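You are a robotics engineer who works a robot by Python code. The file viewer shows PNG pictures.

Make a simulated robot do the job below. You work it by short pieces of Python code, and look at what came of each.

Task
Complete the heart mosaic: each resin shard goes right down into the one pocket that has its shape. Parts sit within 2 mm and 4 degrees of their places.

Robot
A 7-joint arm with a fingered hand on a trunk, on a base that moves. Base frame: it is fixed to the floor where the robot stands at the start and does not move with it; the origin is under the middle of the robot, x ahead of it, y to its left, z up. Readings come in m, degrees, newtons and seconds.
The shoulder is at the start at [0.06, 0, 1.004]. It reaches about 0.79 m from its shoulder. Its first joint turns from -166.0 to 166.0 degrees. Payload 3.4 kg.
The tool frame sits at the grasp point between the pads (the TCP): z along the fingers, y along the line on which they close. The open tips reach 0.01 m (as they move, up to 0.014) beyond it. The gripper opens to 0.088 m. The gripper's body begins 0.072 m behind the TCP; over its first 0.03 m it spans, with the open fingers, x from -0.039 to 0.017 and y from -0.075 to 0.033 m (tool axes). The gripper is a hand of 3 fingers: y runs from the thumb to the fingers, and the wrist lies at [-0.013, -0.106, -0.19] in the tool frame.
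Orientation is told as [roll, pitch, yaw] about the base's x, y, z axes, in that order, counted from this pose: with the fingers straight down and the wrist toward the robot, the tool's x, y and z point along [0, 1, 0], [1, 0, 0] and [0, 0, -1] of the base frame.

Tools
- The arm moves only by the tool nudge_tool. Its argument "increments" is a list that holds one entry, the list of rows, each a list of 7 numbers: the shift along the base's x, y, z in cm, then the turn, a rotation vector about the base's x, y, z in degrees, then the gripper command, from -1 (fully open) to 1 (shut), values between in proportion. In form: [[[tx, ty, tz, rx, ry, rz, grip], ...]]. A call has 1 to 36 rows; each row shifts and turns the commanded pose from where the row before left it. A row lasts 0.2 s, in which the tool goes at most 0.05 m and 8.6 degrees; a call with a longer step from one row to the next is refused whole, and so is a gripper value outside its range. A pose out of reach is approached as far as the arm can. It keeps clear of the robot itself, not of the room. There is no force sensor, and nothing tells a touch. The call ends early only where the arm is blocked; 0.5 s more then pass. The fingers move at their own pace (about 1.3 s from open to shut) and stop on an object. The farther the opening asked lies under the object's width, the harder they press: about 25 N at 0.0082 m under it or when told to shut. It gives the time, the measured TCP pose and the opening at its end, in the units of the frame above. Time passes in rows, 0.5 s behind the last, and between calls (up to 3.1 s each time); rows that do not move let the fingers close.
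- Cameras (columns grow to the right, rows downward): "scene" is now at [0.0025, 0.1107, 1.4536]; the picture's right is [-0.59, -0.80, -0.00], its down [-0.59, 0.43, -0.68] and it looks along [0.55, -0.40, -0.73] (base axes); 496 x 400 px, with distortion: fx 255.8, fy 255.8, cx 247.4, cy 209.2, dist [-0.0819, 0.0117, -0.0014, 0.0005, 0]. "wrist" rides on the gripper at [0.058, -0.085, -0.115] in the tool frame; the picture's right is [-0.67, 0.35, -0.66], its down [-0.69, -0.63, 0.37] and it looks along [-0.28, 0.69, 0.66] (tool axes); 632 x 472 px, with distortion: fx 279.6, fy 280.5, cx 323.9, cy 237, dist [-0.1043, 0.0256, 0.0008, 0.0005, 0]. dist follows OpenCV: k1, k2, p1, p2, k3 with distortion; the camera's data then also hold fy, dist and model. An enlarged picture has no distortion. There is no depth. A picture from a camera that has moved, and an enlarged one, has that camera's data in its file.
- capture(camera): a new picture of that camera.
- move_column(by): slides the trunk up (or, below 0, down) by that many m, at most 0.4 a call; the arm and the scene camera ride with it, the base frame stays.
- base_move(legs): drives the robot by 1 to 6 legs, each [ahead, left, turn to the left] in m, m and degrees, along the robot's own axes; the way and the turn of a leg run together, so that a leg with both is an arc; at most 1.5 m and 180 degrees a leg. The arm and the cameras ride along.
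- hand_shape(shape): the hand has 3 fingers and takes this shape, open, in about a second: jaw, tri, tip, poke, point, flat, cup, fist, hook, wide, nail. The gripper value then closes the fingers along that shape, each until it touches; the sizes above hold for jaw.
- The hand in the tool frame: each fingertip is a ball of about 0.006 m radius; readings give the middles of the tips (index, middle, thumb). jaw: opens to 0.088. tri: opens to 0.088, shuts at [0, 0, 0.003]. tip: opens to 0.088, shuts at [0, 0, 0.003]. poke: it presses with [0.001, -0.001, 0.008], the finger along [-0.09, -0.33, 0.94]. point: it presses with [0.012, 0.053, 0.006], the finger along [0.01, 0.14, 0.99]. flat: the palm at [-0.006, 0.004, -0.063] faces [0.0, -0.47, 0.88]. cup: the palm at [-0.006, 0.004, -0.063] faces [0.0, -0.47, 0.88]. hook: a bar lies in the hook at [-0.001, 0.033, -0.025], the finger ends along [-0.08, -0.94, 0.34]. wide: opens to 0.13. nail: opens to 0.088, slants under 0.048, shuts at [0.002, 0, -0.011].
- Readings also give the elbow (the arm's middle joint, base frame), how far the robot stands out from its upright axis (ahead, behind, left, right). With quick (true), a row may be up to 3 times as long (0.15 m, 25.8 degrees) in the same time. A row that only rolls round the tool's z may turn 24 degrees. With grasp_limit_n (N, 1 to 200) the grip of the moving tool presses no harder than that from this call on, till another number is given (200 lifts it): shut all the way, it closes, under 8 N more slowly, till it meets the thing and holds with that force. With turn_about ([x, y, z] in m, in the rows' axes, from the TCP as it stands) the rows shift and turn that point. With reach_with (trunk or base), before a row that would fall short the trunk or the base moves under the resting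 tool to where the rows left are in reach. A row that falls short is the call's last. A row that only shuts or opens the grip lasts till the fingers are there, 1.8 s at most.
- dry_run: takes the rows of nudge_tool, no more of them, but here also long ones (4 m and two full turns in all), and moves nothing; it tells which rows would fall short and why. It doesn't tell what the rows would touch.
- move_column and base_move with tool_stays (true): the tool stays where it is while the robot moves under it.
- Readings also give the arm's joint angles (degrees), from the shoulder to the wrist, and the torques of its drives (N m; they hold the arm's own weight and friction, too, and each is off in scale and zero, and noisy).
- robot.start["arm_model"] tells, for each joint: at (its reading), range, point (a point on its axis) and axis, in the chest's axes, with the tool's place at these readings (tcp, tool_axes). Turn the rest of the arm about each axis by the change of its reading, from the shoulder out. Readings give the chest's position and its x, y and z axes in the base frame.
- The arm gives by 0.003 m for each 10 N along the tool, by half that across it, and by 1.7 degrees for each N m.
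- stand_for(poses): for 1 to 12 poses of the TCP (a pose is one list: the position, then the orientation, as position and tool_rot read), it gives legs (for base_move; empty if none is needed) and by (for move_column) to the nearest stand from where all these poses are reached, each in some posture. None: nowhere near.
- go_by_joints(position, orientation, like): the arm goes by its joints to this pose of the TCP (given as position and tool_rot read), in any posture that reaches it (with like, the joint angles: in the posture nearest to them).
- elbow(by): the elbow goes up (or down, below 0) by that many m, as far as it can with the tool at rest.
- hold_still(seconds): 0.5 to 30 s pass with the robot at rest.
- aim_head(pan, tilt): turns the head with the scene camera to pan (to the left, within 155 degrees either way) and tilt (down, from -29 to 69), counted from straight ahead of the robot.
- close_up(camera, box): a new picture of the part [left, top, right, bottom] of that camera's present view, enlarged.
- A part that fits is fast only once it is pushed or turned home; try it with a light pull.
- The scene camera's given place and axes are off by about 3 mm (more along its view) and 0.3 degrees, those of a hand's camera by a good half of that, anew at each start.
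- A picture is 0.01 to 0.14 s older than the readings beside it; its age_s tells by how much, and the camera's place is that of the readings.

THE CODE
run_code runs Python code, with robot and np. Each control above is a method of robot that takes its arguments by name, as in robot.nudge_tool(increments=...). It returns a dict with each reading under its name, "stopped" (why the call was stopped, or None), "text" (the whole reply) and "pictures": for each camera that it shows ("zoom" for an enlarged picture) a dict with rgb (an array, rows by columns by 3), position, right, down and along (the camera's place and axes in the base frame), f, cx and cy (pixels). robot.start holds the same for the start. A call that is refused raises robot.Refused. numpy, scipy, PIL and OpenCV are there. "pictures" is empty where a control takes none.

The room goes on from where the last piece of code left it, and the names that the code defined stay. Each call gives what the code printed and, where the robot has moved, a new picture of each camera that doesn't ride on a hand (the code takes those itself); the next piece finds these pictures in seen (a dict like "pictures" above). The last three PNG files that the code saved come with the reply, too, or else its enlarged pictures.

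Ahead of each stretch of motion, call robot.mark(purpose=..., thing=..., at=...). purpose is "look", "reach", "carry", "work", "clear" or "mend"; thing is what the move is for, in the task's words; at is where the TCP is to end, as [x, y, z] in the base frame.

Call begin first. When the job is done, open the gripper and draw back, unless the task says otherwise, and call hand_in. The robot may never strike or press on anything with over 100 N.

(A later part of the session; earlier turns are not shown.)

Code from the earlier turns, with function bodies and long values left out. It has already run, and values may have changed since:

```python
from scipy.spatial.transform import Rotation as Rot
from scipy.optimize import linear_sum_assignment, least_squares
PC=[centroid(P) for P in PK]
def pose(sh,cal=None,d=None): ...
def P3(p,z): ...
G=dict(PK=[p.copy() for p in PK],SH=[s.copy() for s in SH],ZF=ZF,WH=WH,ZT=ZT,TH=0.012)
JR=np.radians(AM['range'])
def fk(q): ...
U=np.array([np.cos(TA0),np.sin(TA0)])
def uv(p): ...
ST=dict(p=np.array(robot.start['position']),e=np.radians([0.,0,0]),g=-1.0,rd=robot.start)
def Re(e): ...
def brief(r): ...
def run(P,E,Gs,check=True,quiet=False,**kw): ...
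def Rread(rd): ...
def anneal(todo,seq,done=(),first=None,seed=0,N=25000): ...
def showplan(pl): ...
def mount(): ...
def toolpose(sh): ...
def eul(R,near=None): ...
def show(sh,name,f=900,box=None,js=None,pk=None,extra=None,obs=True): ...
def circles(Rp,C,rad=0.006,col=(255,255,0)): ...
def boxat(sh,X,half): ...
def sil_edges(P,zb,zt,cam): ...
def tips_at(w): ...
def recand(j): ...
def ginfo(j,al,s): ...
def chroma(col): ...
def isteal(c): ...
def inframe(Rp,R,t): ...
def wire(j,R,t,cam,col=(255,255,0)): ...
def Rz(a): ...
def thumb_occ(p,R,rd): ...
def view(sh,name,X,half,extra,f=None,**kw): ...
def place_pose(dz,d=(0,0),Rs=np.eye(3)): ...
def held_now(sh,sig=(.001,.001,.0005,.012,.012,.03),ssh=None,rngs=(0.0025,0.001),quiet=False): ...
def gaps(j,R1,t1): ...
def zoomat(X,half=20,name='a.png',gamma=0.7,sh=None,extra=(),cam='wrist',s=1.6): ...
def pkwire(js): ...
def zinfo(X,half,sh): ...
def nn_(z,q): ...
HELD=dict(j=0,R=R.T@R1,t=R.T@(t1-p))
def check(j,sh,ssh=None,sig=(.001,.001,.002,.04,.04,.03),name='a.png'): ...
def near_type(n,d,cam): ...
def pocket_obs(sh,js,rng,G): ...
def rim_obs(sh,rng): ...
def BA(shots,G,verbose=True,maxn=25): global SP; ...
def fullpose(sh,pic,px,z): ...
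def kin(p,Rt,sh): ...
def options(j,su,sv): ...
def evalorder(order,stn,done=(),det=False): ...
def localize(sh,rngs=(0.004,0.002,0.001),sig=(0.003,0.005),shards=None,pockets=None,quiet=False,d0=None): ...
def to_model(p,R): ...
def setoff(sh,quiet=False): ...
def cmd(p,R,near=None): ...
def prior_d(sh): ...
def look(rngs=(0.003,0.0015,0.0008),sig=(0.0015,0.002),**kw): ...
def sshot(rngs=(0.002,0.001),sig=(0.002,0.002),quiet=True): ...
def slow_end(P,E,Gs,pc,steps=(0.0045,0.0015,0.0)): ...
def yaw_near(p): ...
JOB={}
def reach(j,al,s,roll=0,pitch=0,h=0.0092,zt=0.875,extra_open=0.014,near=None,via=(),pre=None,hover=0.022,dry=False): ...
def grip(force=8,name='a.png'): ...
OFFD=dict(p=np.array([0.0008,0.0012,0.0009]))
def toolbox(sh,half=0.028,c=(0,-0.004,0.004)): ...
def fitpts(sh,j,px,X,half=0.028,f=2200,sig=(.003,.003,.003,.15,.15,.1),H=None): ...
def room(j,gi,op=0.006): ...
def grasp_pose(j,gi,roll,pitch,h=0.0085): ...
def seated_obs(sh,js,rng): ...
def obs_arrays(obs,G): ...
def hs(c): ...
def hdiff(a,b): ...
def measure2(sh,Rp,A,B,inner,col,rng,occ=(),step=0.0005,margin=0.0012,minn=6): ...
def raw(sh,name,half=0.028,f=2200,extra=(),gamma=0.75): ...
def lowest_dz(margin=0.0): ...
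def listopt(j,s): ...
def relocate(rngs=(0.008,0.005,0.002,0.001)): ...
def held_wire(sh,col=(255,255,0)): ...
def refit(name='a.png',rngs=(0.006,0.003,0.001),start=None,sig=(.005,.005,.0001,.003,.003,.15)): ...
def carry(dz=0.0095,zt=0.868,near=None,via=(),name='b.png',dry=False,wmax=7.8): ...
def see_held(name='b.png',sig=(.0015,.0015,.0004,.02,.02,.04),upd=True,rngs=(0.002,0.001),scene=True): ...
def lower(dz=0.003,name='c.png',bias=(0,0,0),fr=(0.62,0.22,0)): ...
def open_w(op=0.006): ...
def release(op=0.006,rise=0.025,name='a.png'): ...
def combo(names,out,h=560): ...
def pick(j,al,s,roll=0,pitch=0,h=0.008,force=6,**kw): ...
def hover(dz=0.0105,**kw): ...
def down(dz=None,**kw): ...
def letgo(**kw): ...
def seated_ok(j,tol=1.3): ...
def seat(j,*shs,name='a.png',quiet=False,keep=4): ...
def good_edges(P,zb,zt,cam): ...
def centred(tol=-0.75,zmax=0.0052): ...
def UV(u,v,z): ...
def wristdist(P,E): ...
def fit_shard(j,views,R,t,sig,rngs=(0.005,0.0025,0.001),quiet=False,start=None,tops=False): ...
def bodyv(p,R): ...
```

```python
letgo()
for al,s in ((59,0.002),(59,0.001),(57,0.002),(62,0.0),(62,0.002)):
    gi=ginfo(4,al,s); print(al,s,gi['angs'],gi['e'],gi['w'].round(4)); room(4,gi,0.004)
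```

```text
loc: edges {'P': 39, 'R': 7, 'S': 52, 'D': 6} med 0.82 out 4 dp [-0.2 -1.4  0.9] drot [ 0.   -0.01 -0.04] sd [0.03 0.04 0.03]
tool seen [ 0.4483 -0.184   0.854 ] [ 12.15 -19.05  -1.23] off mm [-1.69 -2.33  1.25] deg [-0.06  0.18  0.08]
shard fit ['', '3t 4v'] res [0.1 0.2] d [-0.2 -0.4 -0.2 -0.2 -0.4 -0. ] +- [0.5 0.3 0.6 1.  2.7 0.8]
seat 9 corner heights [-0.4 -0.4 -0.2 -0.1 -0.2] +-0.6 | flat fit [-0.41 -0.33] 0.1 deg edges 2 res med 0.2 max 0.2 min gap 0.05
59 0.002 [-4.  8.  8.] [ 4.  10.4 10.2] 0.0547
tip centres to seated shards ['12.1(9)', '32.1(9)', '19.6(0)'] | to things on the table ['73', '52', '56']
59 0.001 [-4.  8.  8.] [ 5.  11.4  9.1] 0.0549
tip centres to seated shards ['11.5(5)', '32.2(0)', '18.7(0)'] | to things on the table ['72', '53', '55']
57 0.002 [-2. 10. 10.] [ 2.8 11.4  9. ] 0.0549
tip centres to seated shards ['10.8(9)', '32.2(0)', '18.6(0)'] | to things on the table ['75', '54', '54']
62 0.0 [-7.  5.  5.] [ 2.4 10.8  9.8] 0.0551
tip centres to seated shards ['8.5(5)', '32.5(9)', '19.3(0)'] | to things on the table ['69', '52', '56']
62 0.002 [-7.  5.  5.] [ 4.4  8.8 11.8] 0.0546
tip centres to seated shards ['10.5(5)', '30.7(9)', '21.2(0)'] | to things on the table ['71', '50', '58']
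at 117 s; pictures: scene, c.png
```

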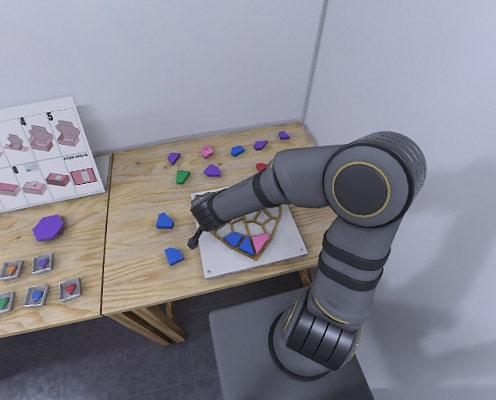

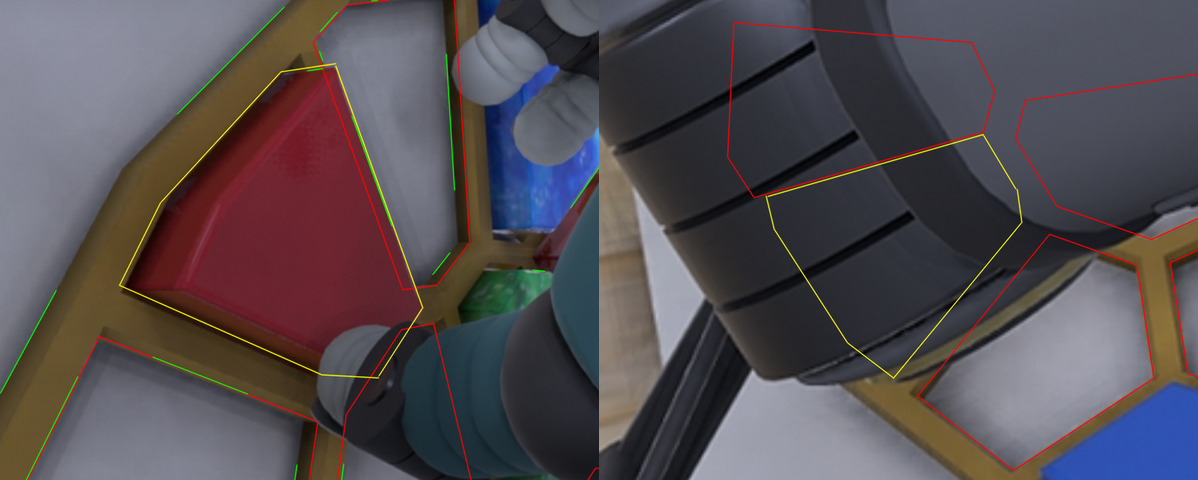

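```python
OFFD['p']=np.array([-0.0008,-0.002,0.0012])
gi=ginfo(4,59,0.0016); pg,Rg=grasp_pose(4,gi,0,0,0.008); print(wristdist([pg],[eul(Rg)]))
reach(4,59,0.0016,h=0.008,dry=True)
```

```text
[0.54825732]
grasp 4 w 54.8 [-4.  8.  8.] [ 4.4 10.8  9.8] skew -2.0
yaw 12 -> -45
would fall short: row 8, 9, 10, 11 (row 8: joint 1 at its end (1 is at the shoulder); short by 0.012 m and 3.0 degrees; another posture of the arm reaches the last pose; with reach_with the robot looks for a place from which the rows are in reach)
fingertips at the last pose, as now bent (base frame): [[0.698, -0.176, 0.832], [0.687, -0.185, 0.831], [0.657, -0.141, 0.833]]
at 117 s; pictures: scene
```

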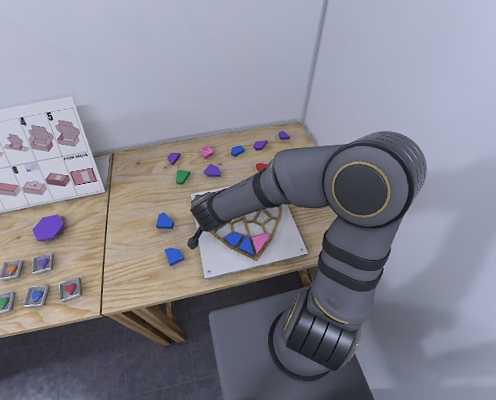

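```python
print(ST['rd']['joint angles'],uv(ST['p']))
for via in ([(UV(0.50,-0.085,0.88),np.radians([-45,0,0]))],[(UV(0.47,-0.10,0.885),np.radians([-60,0,0]))],[(UV(0.47,-0.12,0.885),np.radians([-45,5,0])),(UV(0.55,-0.07,0.885),np.radians([-60,0,0]))],[(UV(0.46,-0.12,0.885),np.radians([-80,0,0]))]):
    reach(4,59,0.0016,h=0.008,via=via,dry=True)
```

```text
[-138.2, -19.6, -106.4, 135.7, -98.7, 33.7, 80.2] [ 0.47765951 -0.08581675]
grasp 4 w 54.8 [-4.  8.  8.] [ 4.4 10.8  9.8] skew -2.0
yaw 12 -> -45
would fall short: row 13, 14, 15 (row 13: joint 1, 2 at its end (1 is at the shoulder); short by 0.037 m and 0.0 degrees; another posture of the arm reaches the last pose; with reach_with the robot looks for a place from which the rows are in reach)
fingertips at the last pose, as now bent (base frame): [[0.699, -0.176, 0.832], [0.687, -0.186, 0.831], [0.657, -0.141, 0.833]]
grasp 4 w 54.8 [-4.  8.  8.] [ 4.4 10.8  9.8] skew -2.0
yaw 12 -> -45
would fall short: row 15, 16, 17, 18 (row 15: joint 1 at its end (1 is at the shoulder); short by 0.006 m and 0.0 degrees; another posture of the arm reaches the last pose; with reach_with the robot looks for a place from which the rows are in reach)
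fingertips at the last pose, as now bent (base frame): [[0.698, -0.176, 0.832], [0.687, -0.185, 0.831], [0.657, -0.141, 0.833]]
grasp 4 w 54.8 [-4.  8.  8.] [ 4.4 10.8  9.8] skew -2.0
yaw 12 -> -45
would fall short: row 14, 15, 16, 17 (row 14: joint 1 at its end (1 is at the shoulder); short by 0.018 m and 2.0 degrees; another posture of the arm reaches the last pose; with reach_with the robot looks for a place from which the rows are in reach)
fingertips at the last pose, as now bent (base frame): [[0.698, -0.176, 0.832], [0.687, -0.186, 0.831], [0.657, -0.141, 0.833]]
grasp 4 w 54.8 [-4.  8.  8.] [ 4.4 10.8  9.8] skew -2.0
yaw 12 -> -45
would fall short: row 18, 19, 20, 21 (row 18: joint 1 at its end (1 is at the shoulder); short by 0.017 m and 3.0 degrees; another posture of the arm reaches the last pose; with reach_with the robot looks for a place from which the rows are in reach)
fingertips at the last pose, as now bent (base frame): [[0.699, -0.176, 0.833], [0.687, -0.186, 0.832], [0.657, -0.141, 0.834]]
at 117 s; pictures: scene
```

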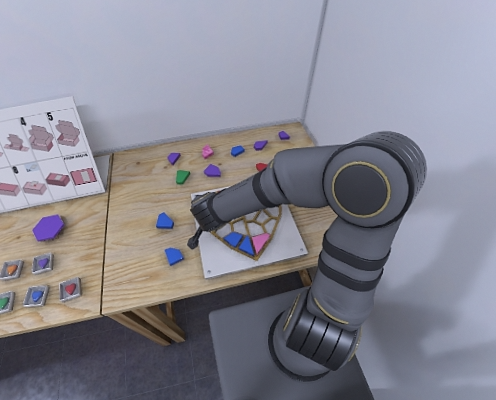

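```python
def chest():
    rd=ST['rd']; return np.array(rd['chest axes']).T,np.array(rd['chest position'])
def fkw(q):
    Rc,pc=chest(); p,R,ps,ax=fk(q); return Rc@p+pc,Rc@R,ps@Rc.T+pc
def ik(p,R,q0,q3=None):
    def f(q):
        pp,RR,_=fkw(q); r=[*(pp-p)*100,*Rot.from_matrix(RR@R.T).as_rotvec()*10]
        return np.r_[r,(q[2]-q3)*5 if q3 is not None else 0,(q-q0)*0.01]
    o=least_squares(f,q0,bounds=(JR[:,0]-0.001,JR[:,1]+0.001)); return o.x,np.abs(o.fun[:6]).max()
up=ST['p']+[0.02,0.0,0.055]; qa,_=ik(up,Re(np.radians([0,-12,0])),np.radians(ST['rd']['joint angles'])); print('start',np.degrees(qa).round(0))
pt=pg+[-0.01,0,0.095]
for q3 in (-40,-60,-80,-100):
  for q0 in ([-50,70,q3,45,50,45,30],[-50,70,q3,45,-130,-45,-150],[-50,70,q3,45,-130,-45,160]):
    q,e=ik(pt,Rg,np.radians(q0),np.radians(q3))
    if e>0.05: continue
    tr=[fkw(qa+(q-qa)*t) for t in np.linspace(0,1,11)]; P=np.array([t[0] for t in tr]); dev=max(np.linalg.norm(np.cross(x-up,(pt-up)/np.linalg.norm(pt-up))) for x in P)
    print(np.degrees(q).round(0),'dev %.2f'%dev,'z',P[:,2].round(2),'v',uv(P)[:,1].round(2),'umax %.2f'%uv(P)[:,0].max())
```

```text
start [-128.  -24.  -93.  125.  -77.   44.   68.]
[-45.  58. -40.  50.   2.  59.  60.] dev 0.22 z [0.91 0.97 1.03 1.08 1.11 1.12 1.11 1.08 1.04 0.98 0.91] v [-0.08 -0.1  -0.12 -0.12 -0.11 -0.09 -0.07 -0.04 -0.03 -0.02 -0.02] umax 0.68
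[-51.  65. -60.  50.  24.  60.  51.] dev 0.22 z [0.91 0.97 1.02 1.07 1.1  1.12 1.11 1.09 1.04 0.98 0.91] v [-0.08 -0.11 -0.13 -0.14 -0.13 -0.11 -0.09 -0.06 -0.04 -0.03 -0.02] umax 0.68
[ -51.   65.  -60.   50. -156.  -60. -129.] dev 0.35 z [0.91 1.   1.1  1.18 1.24 1.26 1.23 1.17 1.08 0.99 0.91] v [-0.08 -0.09 -0.1  -0.08 -0.04  0.01  0.06  0.09  0.08  0.04 -0.02] umax 0.69
[-55.  74. -80.  50.  47.  65.  44.] dev 0.23 z [0.91 0.96 1.01 1.06 1.1  1.12 1.12 1.1  1.06 0.99 0.91] v [-0.08 -0.12 -0.15 -0.17 -0.16 -0.14 -0.12 -0.08 -0.05 -0.03 -0.02] umax 0.68
[ -55.   74.  -80.   50. -133.  -65. -136.] dev 0.37 z [0.91 0.99 1.09 1.18 1.25 1.28 1.26 1.2  1.11 1.01 0.91] v [-0.08 -0.1  -0.12 -0.11 -0.08 -0.03  0.02  0.06  0.07  0.04 -0.02] umax 0.70
[ -55.   84. -100.   50.   69.   72.   39.] dev 0.25 z [0.91 0.96 1.01 1.06 1.1  1.13 1.14 1.12 1.08 1.01 0.91] v [-0.08 -0.14 -0.18 -0.2  -0.2  -0.18 -0.15 -0.11 -0.07 -0.04 -0.02] umax 0.68
[ -55.   84. -100.   50. -111.  -72. -141.] dev 0.40 z [0.91 0.99 1.08 1.18 1.26 1.3  1.3  1.24 1.14 1.02 0.91] v [-0.08 -0.12 -0.15 -0.15 -0.13 -0.08 -0.02  0.03  0.05  0.03 -0.02] umax 0.71
at 117 s; pictures: none, as the robot has not moved
```

```python
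import io, contextlib, itertools
res=[]
for (u,v,z),y1,ro in itertools.product([(0.46,-0.10,0.91),(0.44,-0.13,0.90),(0.43,-0.17,0.89),(0.47,-0.09,0.95),(0.42,-0.12,0.89)],(-15,-45),(0,12)):
    via=[(UV(u,v,z),np.radians([y1,ro,0])),(UV(u+0.05,v+0.02,z),np.radians([-60,ro/2,0]))]
    b=io.StringIO()
    with contextlib.redirect_stdout(b): reach(4,59,0.0016,h=0.008,via=via,dry=True)
    t=b.getvalue().split('\n')[2]; print((u,v,z),y1,ro,t[:20],t[t.find('('):][:32])
```

```text
(0.46, -0.1, 0.91) -15 0 every row is in reac h
(0.46, -0.1, 0.91) -15 12 every row is in reac h
(0.46, -0.1, 0.91) -45 0 would fall short: ro (row 14: joint 1, 2 at its end (
(0.46, -0.1, 0.91) -45 12 every row is in reac h
(0.44, -0.13, 0.9) -15 0 every row is in reac h
(0.44, -0.13, 0.9) -15 12 every row is in reac h
(0.44, -0.13, 0.9) -45 0 every row is in reac h
(0.44, -0.13, 0.9) -45 12 every row is in reac h
(0.43, -0.17, 0.89) -15 0 every row is in reac h
(0.43, -0.17, 0.89) -15 12 would fall short: ro (row 7: joint 4 at its end (1 is
(0.43, -0.17, 0.89) -45 0 every row is in reac h
(0.43, -0.17, 0.89) -45 12 every row is in reac h
(0.47, -0.09, 0.95) -15 0 every row is in reac h
(0.47, -0.09, 0.95) -15 12 every row is in reac h
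(0.47, -0.09, 0.95) -45 0 every row is in reac h
(0.47, -0.09, 0.95) -45 12 every row is in reac h
(0.42, -0.12, 0.89) -15 0 every row is in reac h
(0.42, -0.12, 0.89) -15 12 would fall short: ro (row 7: joint 4 at its end (1 is
(0.42, -0.12, 0.89) -45 0 every row is in reac h
(0.42, -0.12, 0.89) -45 12 every row is in reac h
at 117 s; pictures: scene
```

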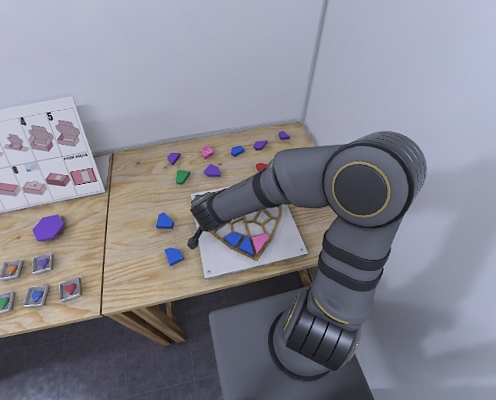

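```python
via=[(UV(0.45,-0.11,0.91),np.radians([-15,0,0])),(UV(0.51,-0.085,0.91),np.radians([-50,0,0]))]
pick(4,59,0.0016,h=0.008,via=via)
```

```text
tip centres to seated shards ['12.1(5)', '32.4(9)', '19.3(0)'] | to things on the table ['73', '53', '55']
grasp 4 w 54.8 [-4.  8.  8.] [ 4.4 10.8  9.8] skew -2.0
yaw 12 -> -45
loc: edges {'P': 9, 'R': 7, 'S': 20, 'D': 1} med 0.61 out 1 dp [ 0.2 -0.8 -0.3] drot [-0.02  0.    0.03] sd [0.1  0.12 0.07]
tool seen [ 0.6753 -0.1594  0.8349] [-45.37  -0.13   0.18] off mm [-1.13 -0.92  0.75] deg [ 0.04  0.22 -0.06]
q [-42.9, 66.8, -38.1, 47.2, 2.2, 53.6, 63.4] trunk [-0.476, 0.114]
shard fit ['0t 1b 1v 2b 4t 5t'] res [0.7 0.5 0.4 0.5 0.4 1.2] d [-0.  -0.1 -0.  -0.   0.  -0.1] +- [0.1 0.1 0.1 0.1 0.1 0.3]
loc: edges {'P': 6, 'R': 6, 'S': 14, 'D': 0} med 0.65 out 2 dp [-0.  -0.8  0. ] drot [-0.03 -0.09  0.01] sd [0.13 0.17 0.07]
tool seen [ 0.6759 -0.1614  0.8141] [-45.34  -0.13   0.2 ] off mm [-0.89 -1.86  1.44] deg [ 0.09  0.45 -0.09]
w 0.0535 miss mm [ 0.2 -0.9  0.7] tip heights [ 8.2  9.5 10.3] [[0.0051, 0.0305, 0.0037], [-0.0089, 0.0329, 0.0024], [-0.0003, -0.0342, 0.0019]]
shard fit ['0t 1b 1v 4t 5t'] res [0.3 0.8 0.2 0.5 0.5] d [ 1.7  1.9 -0.  -0.   0.1 -0.8] +- [0.1 0.1 0.1 0.2 0.2 0.3]
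grasp centre in tool [-0.  -1.4  3.1]
elbow [0.2887, -0.1262, 1.0712]
at 123 s; pictures: scene, a.png
```

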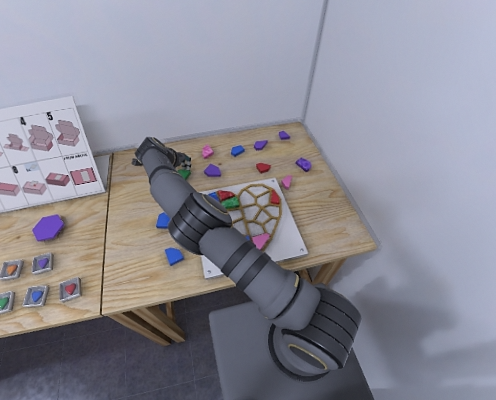

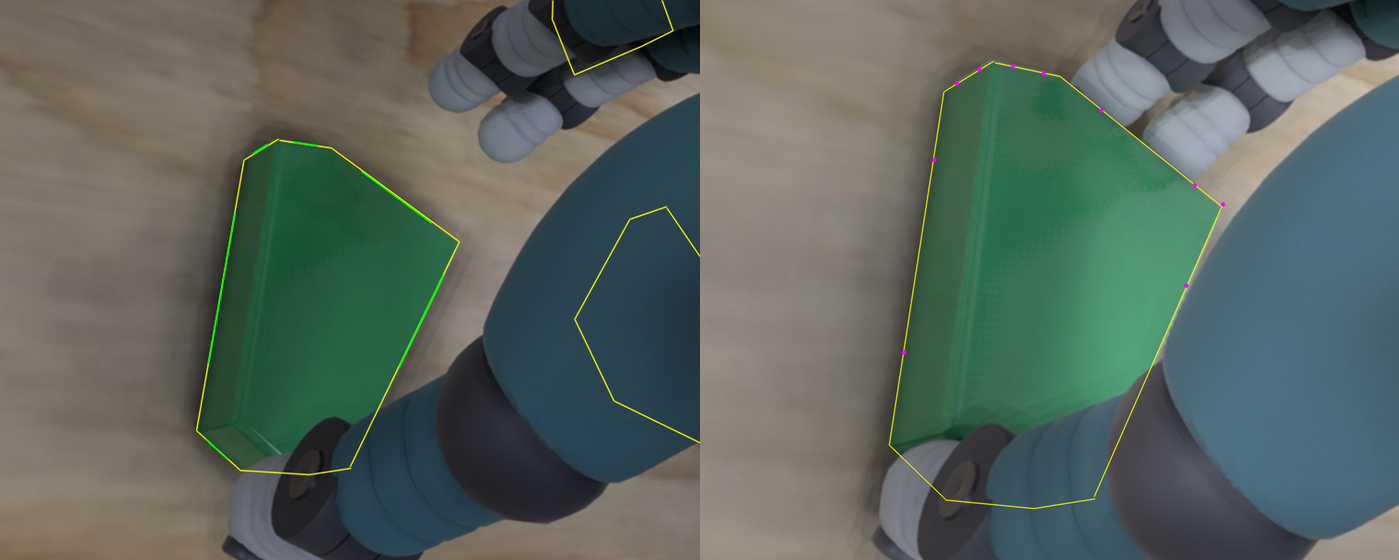

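```python
OFFD['p']=np.array([-0.001,-0.002,0.0013])
sh=hover(dz=0.012)
```

```text
yaw -45 -> 60 20 rows
q [36.9, 35.0, 49.2, 109.3, 15.2, 32.6, -80.9] elbow [0.1896, -0.3466, 1.2036] trunk [-0.476, 0.114]
loc: edges {'P': 10, 'R': 4, 'S': 26, 'D': 11} med 0.72 out 4 dp [-0.9 -0.3 -0.6] drot [-0.05  0.02 -0.09] sd [0.06 0.07 0.04]
tool seen [ 0.4863 -0.1923  0.8403] [60.06 -0.08  0.4 ] off mm [-0.66 -2.54  2.6 ] deg [-0.17  0.2   0.32]
as held: mm [ 0.3  -0.57 13.29] deg [-0.17  0.2   0.32]
shard fit ['0t 1b 1v 4t 5t', '1b 3v 4t 5t'] res [0.7 0.4 1.3 0.5 0.2 0.8 2.4 0.6 0.4] d [ 0.4  0.5 -0.7 -1.3  0.4 -1.5] +- [0.2 0.1 0.2 0.8 0.5 0.4]
shard to pocket mm [ 0.65 -0.05 12.55] deg [-1.49  0.56 -1.18] gaps [ 0.51  0.75  0.82  0.54 -0.52  0.16]
w 0.0526 tips over floor [21.7 22.  23.1]
at 128 s; pictures: scene, a.png
```

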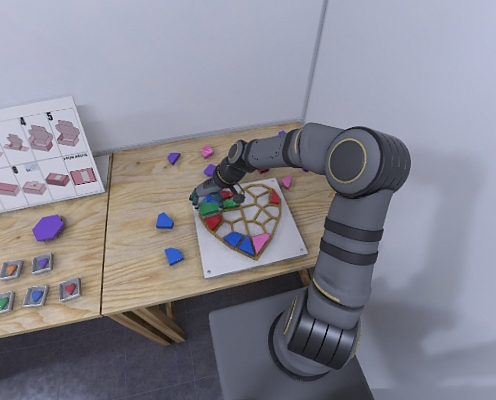

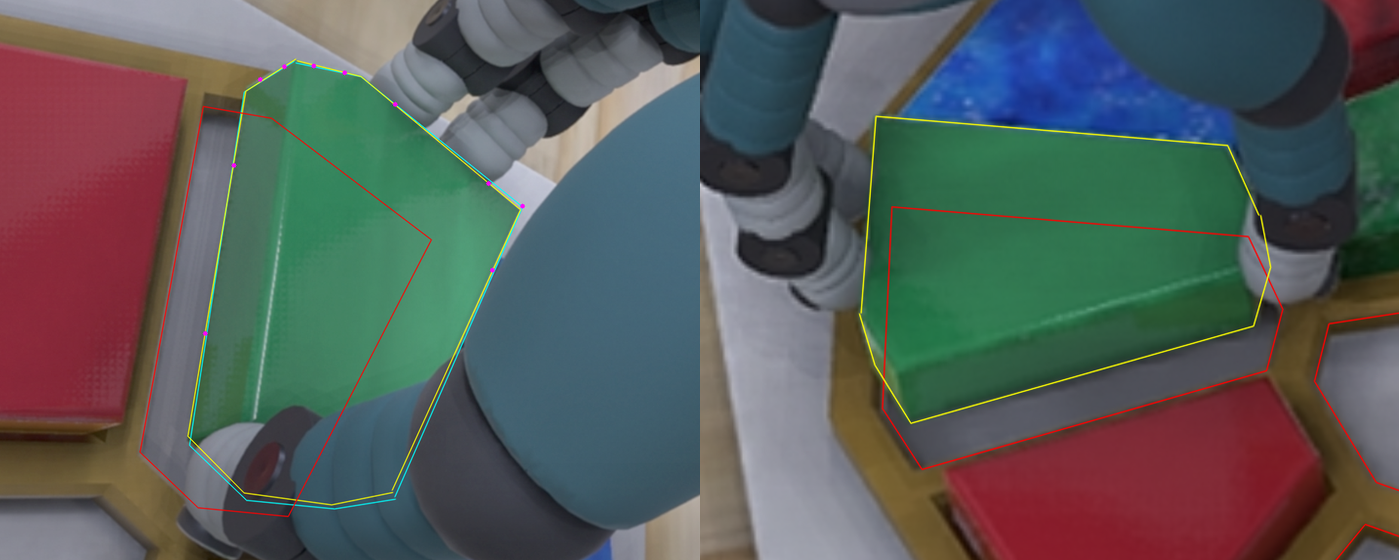

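```python
sh=down()
if centred(): letgo(op=0.005)
```

```text
tips over shard foot [10.  10.3  9.6] lowest dz [ 0.2 -0.1  1.5]
loc: edges {'P': 8, 'R': 4, 'S': 27, 'D': 11} med 0.69 out 2 dp [ 0.9  0.4 -0.9] drot [ 0.05 -0.    0.01] sd [0.05 0.06 0.03]
tool seen [ 0.4855 -0.1926  0.8297] [61.06  0.03 -1.1 ] off mm [-0.74 -2.54  1.6 ] deg [-0.3   0.12  0.14]
as held: mm [-0.06 -0.03  2.  ] deg [-0.13 -0.08 -0.18]
shard fit ['0t 1b 1v 4t 5t', '1b 4t 5t'] res [0.6 0.6 1.3 0.8 0.5 0.8 0.6 0.4] d [-0.2 -0.1  0.4 -0.6 -0.2 -0.4] +- [0.2 0.1 0.2 0.7 0.4 0.4]
shard to pocket mm [-0.31 -0.16  2.37] deg [-0.75 -0.3  -0.54] gaps [0.63 0.08 0.24 0.42 0.53 0.76]
w 0.0526 tips over floor [11.9 12.2 11.6]
loc: edges {'P': 7, 'R': 6, 'S': 27, 'D': 13} med 0.67 out 1 dp [-0.9 -0.6 -0.3] drot [ 0.06 -0.02 -0.02] sd [0.07 0.07 0.04]
tool seen [ 0.4868 -0.1932  0.8529] [61.03 -0.02 -1.06] off mm [ 0.62 -3.13 -0.25] deg [-0.36  0.09  0.11]
shard fit ['3t 4t 5t', '0t 1v 4t 5t'] res [3.9 0.8 2.3 0.4 0.5 0.6 1.2] d [ 0.2 -0.4  0.6 -1.1  0.6 -0.4] +- [0.2 0.1 0.3 1.  0.8 0.4]
seat 4 corner heights [0.1 0.2 1.3 1.3 1.2 0. ] +-0.3 | flat fit [ 0.54 -0.14] -0.3 deg edges 7 res med 1.2 max 4.1 min gap -0.04
at 130 s; pictures: scene, c.png
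```

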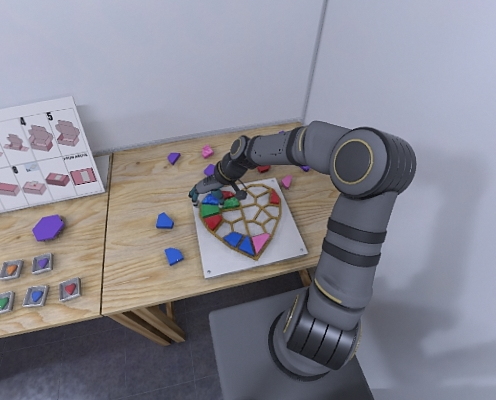

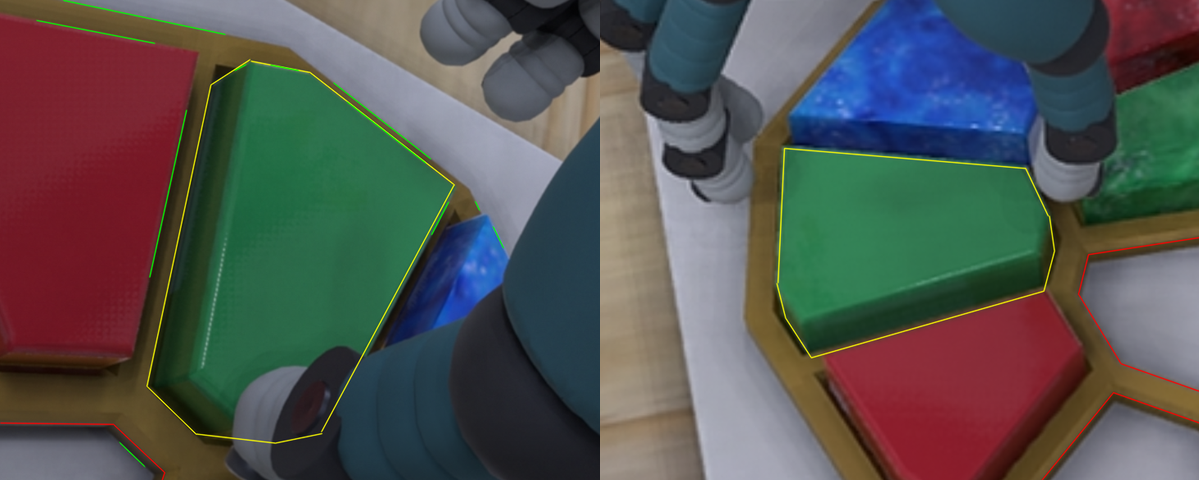

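```python
rd0=ST['rd']; robot.mark(purpose='reach',thing='pointed purple shard',at=(ST['p']+P3(0.045*U,0)).round(4).tolist())
r=robot.base_move(legs=[[0.045,0.0,0.0]]); print(brief(r),r['robot x, y, heading']); ST['rd']=r
dy=np.radians(r['robot x, y, heading'][2]-rd0['robot x, y, heading'][2])
ST['p']=Rz(dy)@(ST['p']-P3(rd0['robot x, y, heading'][:2],0))+P3(r['robot x, y, heading'][:2],0); ST['e']=ST['e']+[dy,0,0]
sh=look(); setoff(sh); s_=sshot(quiet=False); print('chest uv',uv(np.array(r['chest position'])).round(4))
seat(4,s_,sh,name=None); seat(9,s_,sh,name=None)
view(s_,'a.png',P3(PC[4],G['ZF']+0.008),0.06,wire(4,np.eye(3),P3(PC[4],G['ZF']+G['Z0']),pose(s_)[1]),f=4500,obs=False)
```

```text
t 130.9 pos [0.5312, -0.2037, 0.8531] rot [0.0, -1.1, 61.0] w 0.0593 tips [[0.0057, 0.0343, 0.0036], [-0.0089, 0.034, 0.0032], [0.0001, -0.0351, 0.0032]] q [39.4, 34.5, 51.4, 108.8, 16.2, 34.8, -82.5] trunk [-0.476, 0.114] stopped None [0.0475, -0.2386, -12.4]
loc: edges {'P': 5, 'R': 6, 'S': 27, 'D': 15} med 0.68 out 1 dp [-0.2 -0.  -1.9] drot [ 0.13 -0.08 -0.03] sd [0.06 0.06 0.03]
tool seen [ 0.5313 -0.2032  0.8528] [61.05 -0.   -1.09] off mm [-0.25  1.3  -0.38] deg [-0.32  0.1   0.43]
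loc: edges {'P': 57, 'R': 15, 'S': 53, 'D': 22} med 0.4 out 0 dp [-0.4  0.3 -0.1] drot [-0.04  0.01 -0.01] sd [0.31 0.34 0.15]
chest uv [ 0.0938 -0.2185]
shard fit ['3t 3v 4t 5t', '0t 1v 4t 5t', '3t 4t 5t', '0t 4t 5t'] res [4.8 0.4 0.6 1.5 0.8 0.8 0.7 0.8 0.3 0.6 1.2 0.2 1.  1.3] d [ 0.5 -0.3  0.3 -1.5  0.6 -0.5] +- [0.1 0.1 0.2 0.7 0.5 0.3]
seat 4 corner heights [-0.3 -0.2  1.1  1.2  1.  -0.4] +-0.2 | flat fit [ 0.55 -0.17] -0.3 deg edges 13 res med 1.1 max 4.0 min gap -0.08
shard fit ['', '3t 4v', '2t 2v 3t', '0t 3t 4t'] res [0.1 0.3 0.4 0.7 0.3 0.3 0.2 0.3] d [-0.4 -0.4  0.   0.1  0.8  0.3] +- [0.1 0.1 0.1 0.6 0.5 0.3]
seat 9 corner heights [ 0.2  0.4 -0.  -0.2 -0.2] +-0.1 | flat fit [-0.29 -0.36] 0.0 deg edges 8 res med 0.6 max 1.3 min gap 0.16
at 131 s; pictures: scene, a.png
```

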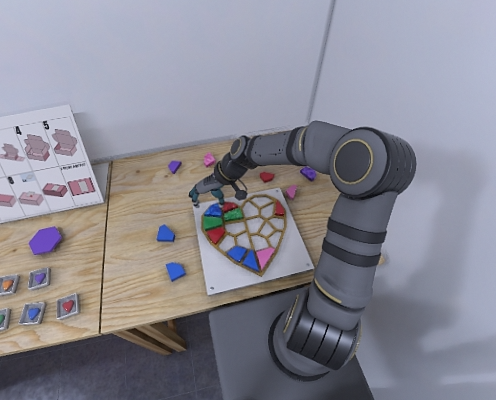

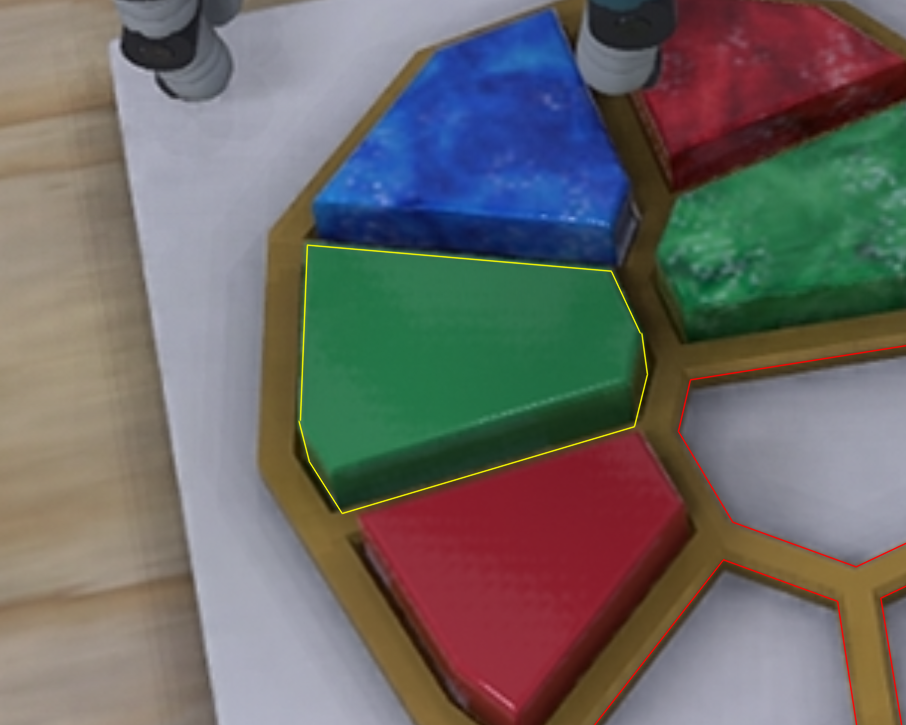

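```python
for al,s in ((2,0.002),(2,0.003),(3,0.004)):
    gi=ginfo(6,al,s); print(al,s,gi['angs'],gi['e'],gi['w'].round(4))
OFFD['p']=np.array([-0.001,0.001,0.0012])
pick(6,2,0.003)
```

```text
2 0.002 [-1.  2.  2.] [ 5.2  7.4 21.4] 0.037
2 0.003 [-1.  2.  2.] [ 6.2  6.4 20.4] 0.0369
3 0.004 [-2.  1.  1.] [ 6.7  5.  19. ] 0.0369
tip centres to seated shards ['14.1(7)', '43.3(7)', '32.6(7)'] | to things on the table ['61', '70', '81']
grasp 6 w 36.9 [-1.  2.  2.] [ 6.2  6.4 20.4] skew -0.5
yaw 61 -> -18
loc: edges {'P': 0, 'R': 0, 'S': 17, 'D': 0} med 0.58 out 0 dp [ 1.  -1.4 -1.2] drot [0.1  0.04 0.13] sd [0.21 0.21 0.08]
tool seen [ 0.7012 -0.4742  0.8345] [-17.93  -0.23   0.38] off mm [0.18 0.76 0.31] deg [-0.1   0.44  0.27]
q [9.3, 56.2, -2.1, 57.6, 8.1, 29.8, -10.0] trunk [-0.476, 0.114]
shard fit ['0t 1b 1v 2b 4t'] res [1.  1.  0.4 0.3 0.5] d [ 0.1  0.1 -0.  -0.   0.  -0.4] +- [0.1 0.1 0.1 0.1 0.1 0.3]
loc: edges {'P': 0, 'R': 0, 'S': 10, 'D': 0} med 0.58 out 0 dp [ 1.   0.3 -0.9] drot [-0.08  0.02  0.01] sd [0.25 0.26 0.1 ]
tool seen [ 0.7001 -0.4743  0.8136] [-18.04   0.13   0.17] off mm [0.26 0.47 0.51] deg [0.07 0.56 0.44]
w 0.0326 miss mm [ 0.1 -0.3  0.2] tip heights [8.5 7.9 9.5] [[0.0046, 0.0208, 0.003], [-0.0078, 0.0224, 0.0036], [0.0, -0.0248, 0.0021]]
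shard fit ['0t 1b 1v 2b 4t'] res [1.1 1.1 0.5 0.2 1.9] d [ 1.1  0.2 -0.  -0.   0.1  0.1] +- [0.1 0.1 0.1 0.2 0.2 0.5]
grasp centre in tool [ 0.4 -2.2  2.6]
elbow [0.3244, -0.338, 1.11]
at 137 s; pictures: scene, a.png
```

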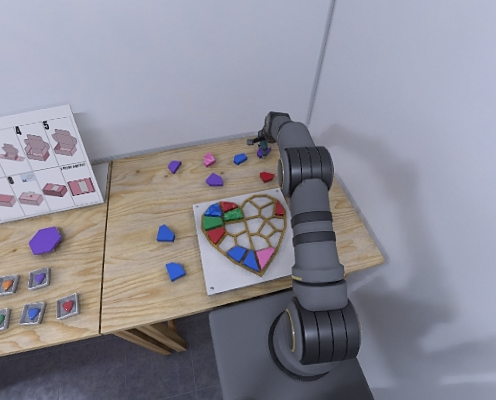

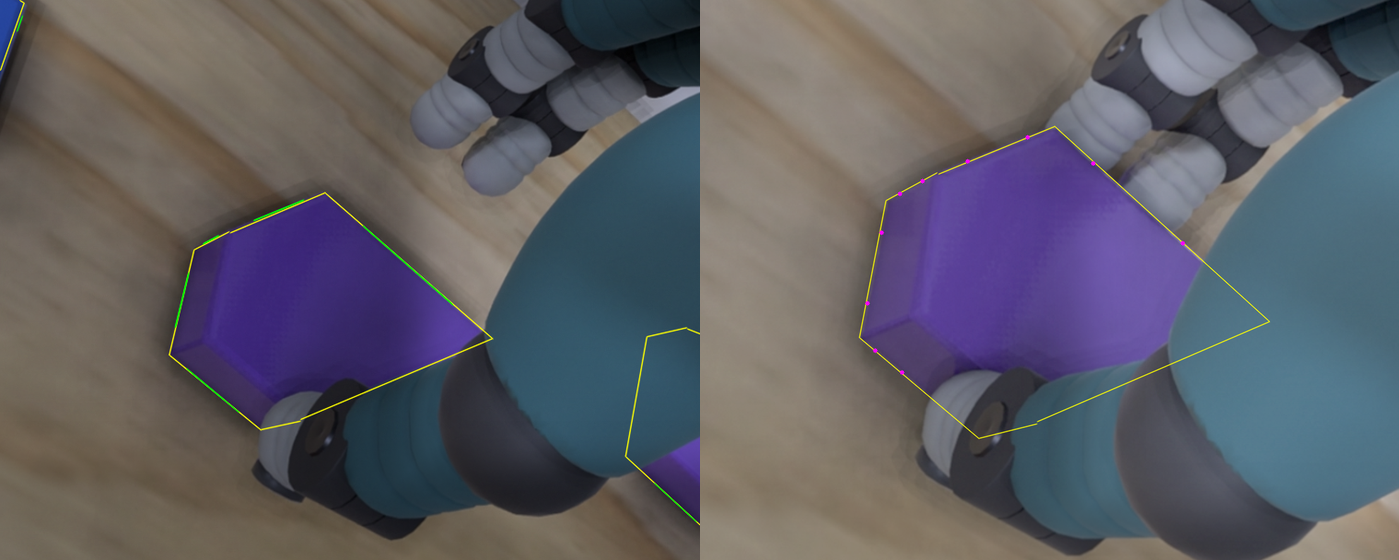

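```python
OFFD['p']=np.array([-0.0003,0.001,0.0012])
sh=hover(dz=0.0115,zt=0.863)
```

```text
yaw -18 -> 2 14 rows
q [74.8, 14.3, 62.0, 136.4, 49.4, 7.4, -79.4] elbow [0.1409, -0.3259, 1.2496] trunk [-0.476, 0.114]
loc: edges {'P': 39, 'R': 10, 'S': 40, 'D': 14} med 0.73 out 10 dp [-0.1 -0.5 -0.6] drot [-0.04  0.06 -0.06] sd [0.03 0.03 0.02]
tool seen [ 0.4568 -0.3572  0.8369] [ 2.3  -0.2   0.41] off mm [-0.53 -0.26  0.08] deg [-0.36  0.29  0.28]
as held: mm [-0.27 -1.33 10.4 ] deg [-0.36  0.29  0.28]
shard fit ['1b 2b 3t 4t', '1b 4t'] res [3.4 0.9 2.2 0.1 2.5 1.9] d [ 0.2  2.1 -0.7  6.   3.6  5.3] +- [0.4 0.3 0.5 1.  1.  0.6]
shard to pocket mm [-0.13  0.75  9.72] deg [5.6  3.89 5.59] gaps [-0.57 -0.45 -1.   -0.21 -2.35]
w 0.0322 tips over floor [19.2 18.7 20. ]
at 140 s; pictures: scene, a.png
```

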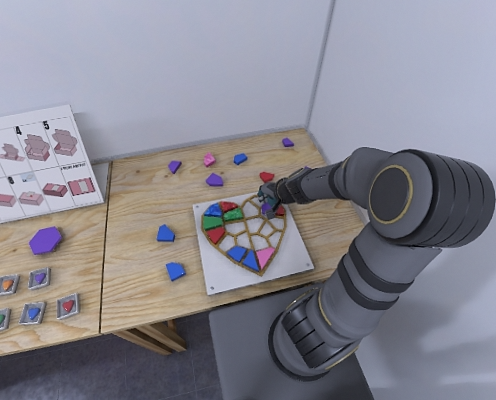

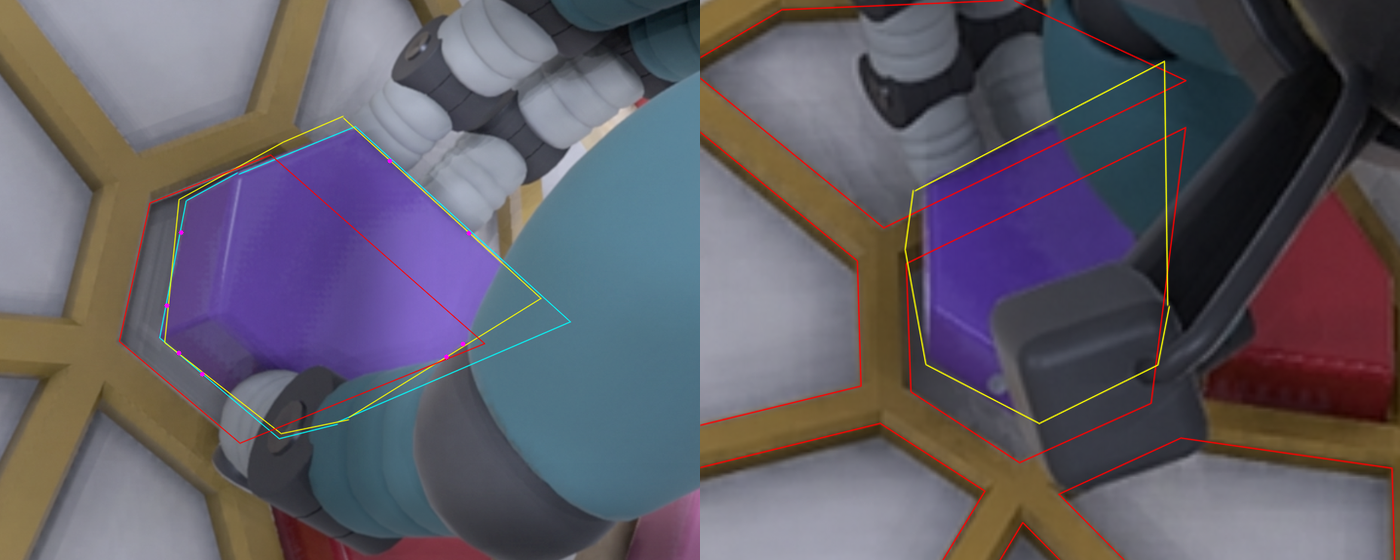

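```python
def isteal(c):
    h,s,v=hs(c); return (h>172)&(h<222)&(s>0.22)&(s<0.66)&(v<0.56)|((c[...,0]<0.72*c[...,1])&(c[...,1]>0.68*c[...,2])&(c[...,1]<1.08*c[...,2]))
def thumb_occ(p,R,rd):
    T=np.array(rd['fingertips'])[2]
    return [(p+R@(T+o),r) for o,r in (((0,0,0),0.009),((0.001,-0.001,-0.012),0.0105),((0.001,-0.001,-0.022),0.0095),((0.001,-0.001,-0.030),0.0095),((0.001,-0.001,-0.038),0.0105))]
HELD.update(JOB['H0']); s_=JOB['slast']
R1,t1,p,R=held_now(sh,sig=(.0015,.0015,.0006,.03,.03,.04),ssh=s_,rngs=(0.0012,0.0008))
raw(sh,'a.png',0.038,1500,extra=wire(6,R1,t1,pose(sh)[1])+sum([circles(pose(sh),[c],r,(0,255,0)) for c,r in thumb_occ(p,R,sh['rd'])],[]))
```

```text
shard fit ['0t 1b 1v 2b 4t', '1b 4t'] res [1.1 0.7 0.7 0.5 0.2 1.  0.2] d [-0.3 -0.1  0.1 -0.4  1.6 -0.7] +- [0.4 0.3 0.5 1.  0.8 0.7]
shard to pocket mm [-0.61 -1.38 10.45] deg [-0.79  1.93 -0.46] gaps [ 2.01  1.52 -0.05 -1.14  1.23]
at 140 s; pictures: a.png
```

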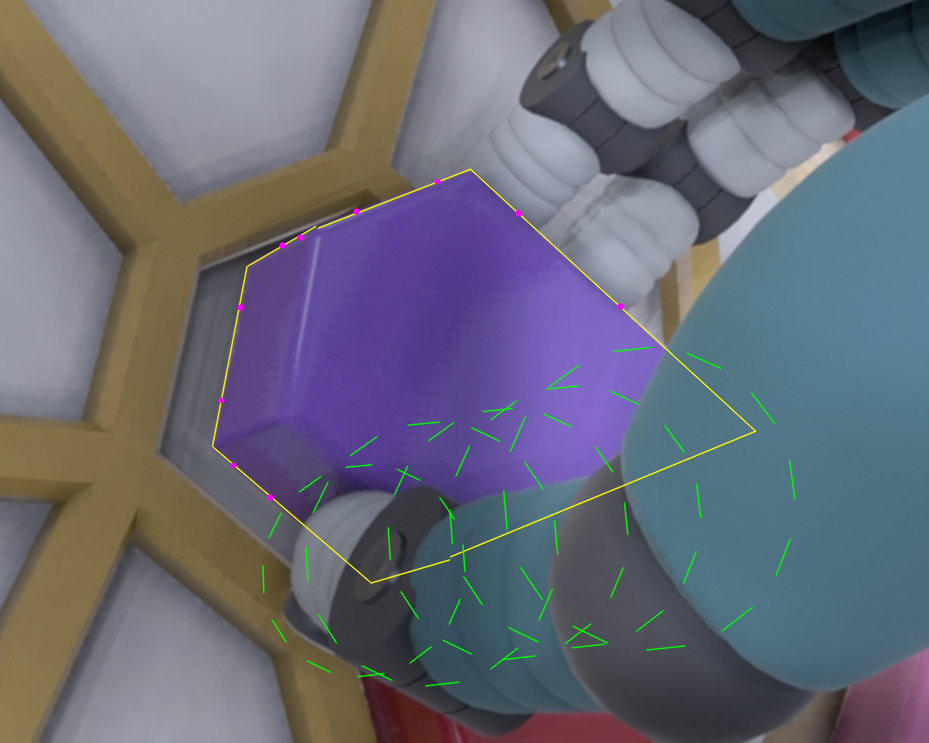

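```python
def thumb_occ(p,R,rd):
    T=np.array(rd['fingertips'])[2]
    return [(p+R@(T+o),r) for o,r in (((0,0,0),0.0085),((0.001,-0.004,-0.010),0.0095),((0.001,-0.006,-0.020),0.009),((0.001,-0.007,-0.028),0.009),((0.001,-0.007,-0.036),0.0095))]
HELD.update(R=R.T@R1,t=R.T@(t1-p))
def lower(dz=0.003,name='c.png',bias=(0,0,0),fr=(0.62,0.22,0)):
    pp,Rp_=place_pose(dz); pc,ec=cmd(pp+np.array(bias),Rp_); p0=ST['p'].copy()
    run([P3(pc,pc[2]+f*(p0[2]-pc[2])) for f in fr],[ec]*len(fr),[1]*len(fr),quiet=True); return see_held(name,upd=False,rngs=(0.0012,0.0008))
sh=down()
if centred(): letgo()
```

```text
tips over shard foot [9.5 8.9 8.8] lowest dz [0.6 1.2 2.4]
loc: edges {'P': 33, 'R': 8, 'S': 39, 'D': 14} med 0.73 out 5 dp [ 0.4  0.5 -0.9] drot [ 0.06 -0.03 -0.05] sd [0.03 0.03 0.02]
tool seen [ 0.4568 -0.3559  0.8296] [ 3.03  0.73 -1.53] off mm [-0.79 -0.14  0.2 ] deg [-0.13  0.33  0.55]
as held: mm [-0.26  0.17  3.11] deg [0.22 0.03 0.28]
shard fit ['0t 1b 1v 2b 4t', '1b 2b 4t'] res [0.3 0.9 0.8 0.8 0.3 0.4 3.5 0.4] d [-0.3  0.4  0.1  0.1 -1.   0.2] +- [0.3 0.2 0.3 0.9 0.7 0.6]
shard to pocket mm [-0.52  0.58  3.22] deg [ 0.36 -0.98  0.44] gaps [ 0.28 -0.18 -0.02  0.67  0.83]
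w 0.0322 tips over floor [12.7 12.  11.9]
loc: edges {'P': 37, 'R': 11, 'S': 41, 'D': 16} med 0.78 out 4 dp [-0.2  0.  -0.8] drot [ 0.   -0.01 -0.1 ] sd [0.03 0.03 0.02]
tool seen [ 0.4573 -0.3562  0.8541] [ 2.98  0.74 -1.53] off mm [-0.3  -0.46 -0.34] deg [-0.12  0.33  0.51]
shard fit ['4t', '0t 1v 4t'] res [1.1 0.5 0.8 0.3] d [-0.2  0.3 -0.2 -0.9  0.4  0.2] +- [0.5 0.3 0.7 1.  2.1 0.6]
seat 6 corner heights [-0.5 -0.5 -0.3  0.   0.2] +-0.7 | flat fit [-0.25  0.59] 0.6 deg edges 4 res med 0.6 max 0.9 min gap -0.09
at 144 s; pictures: scene, c.png
```

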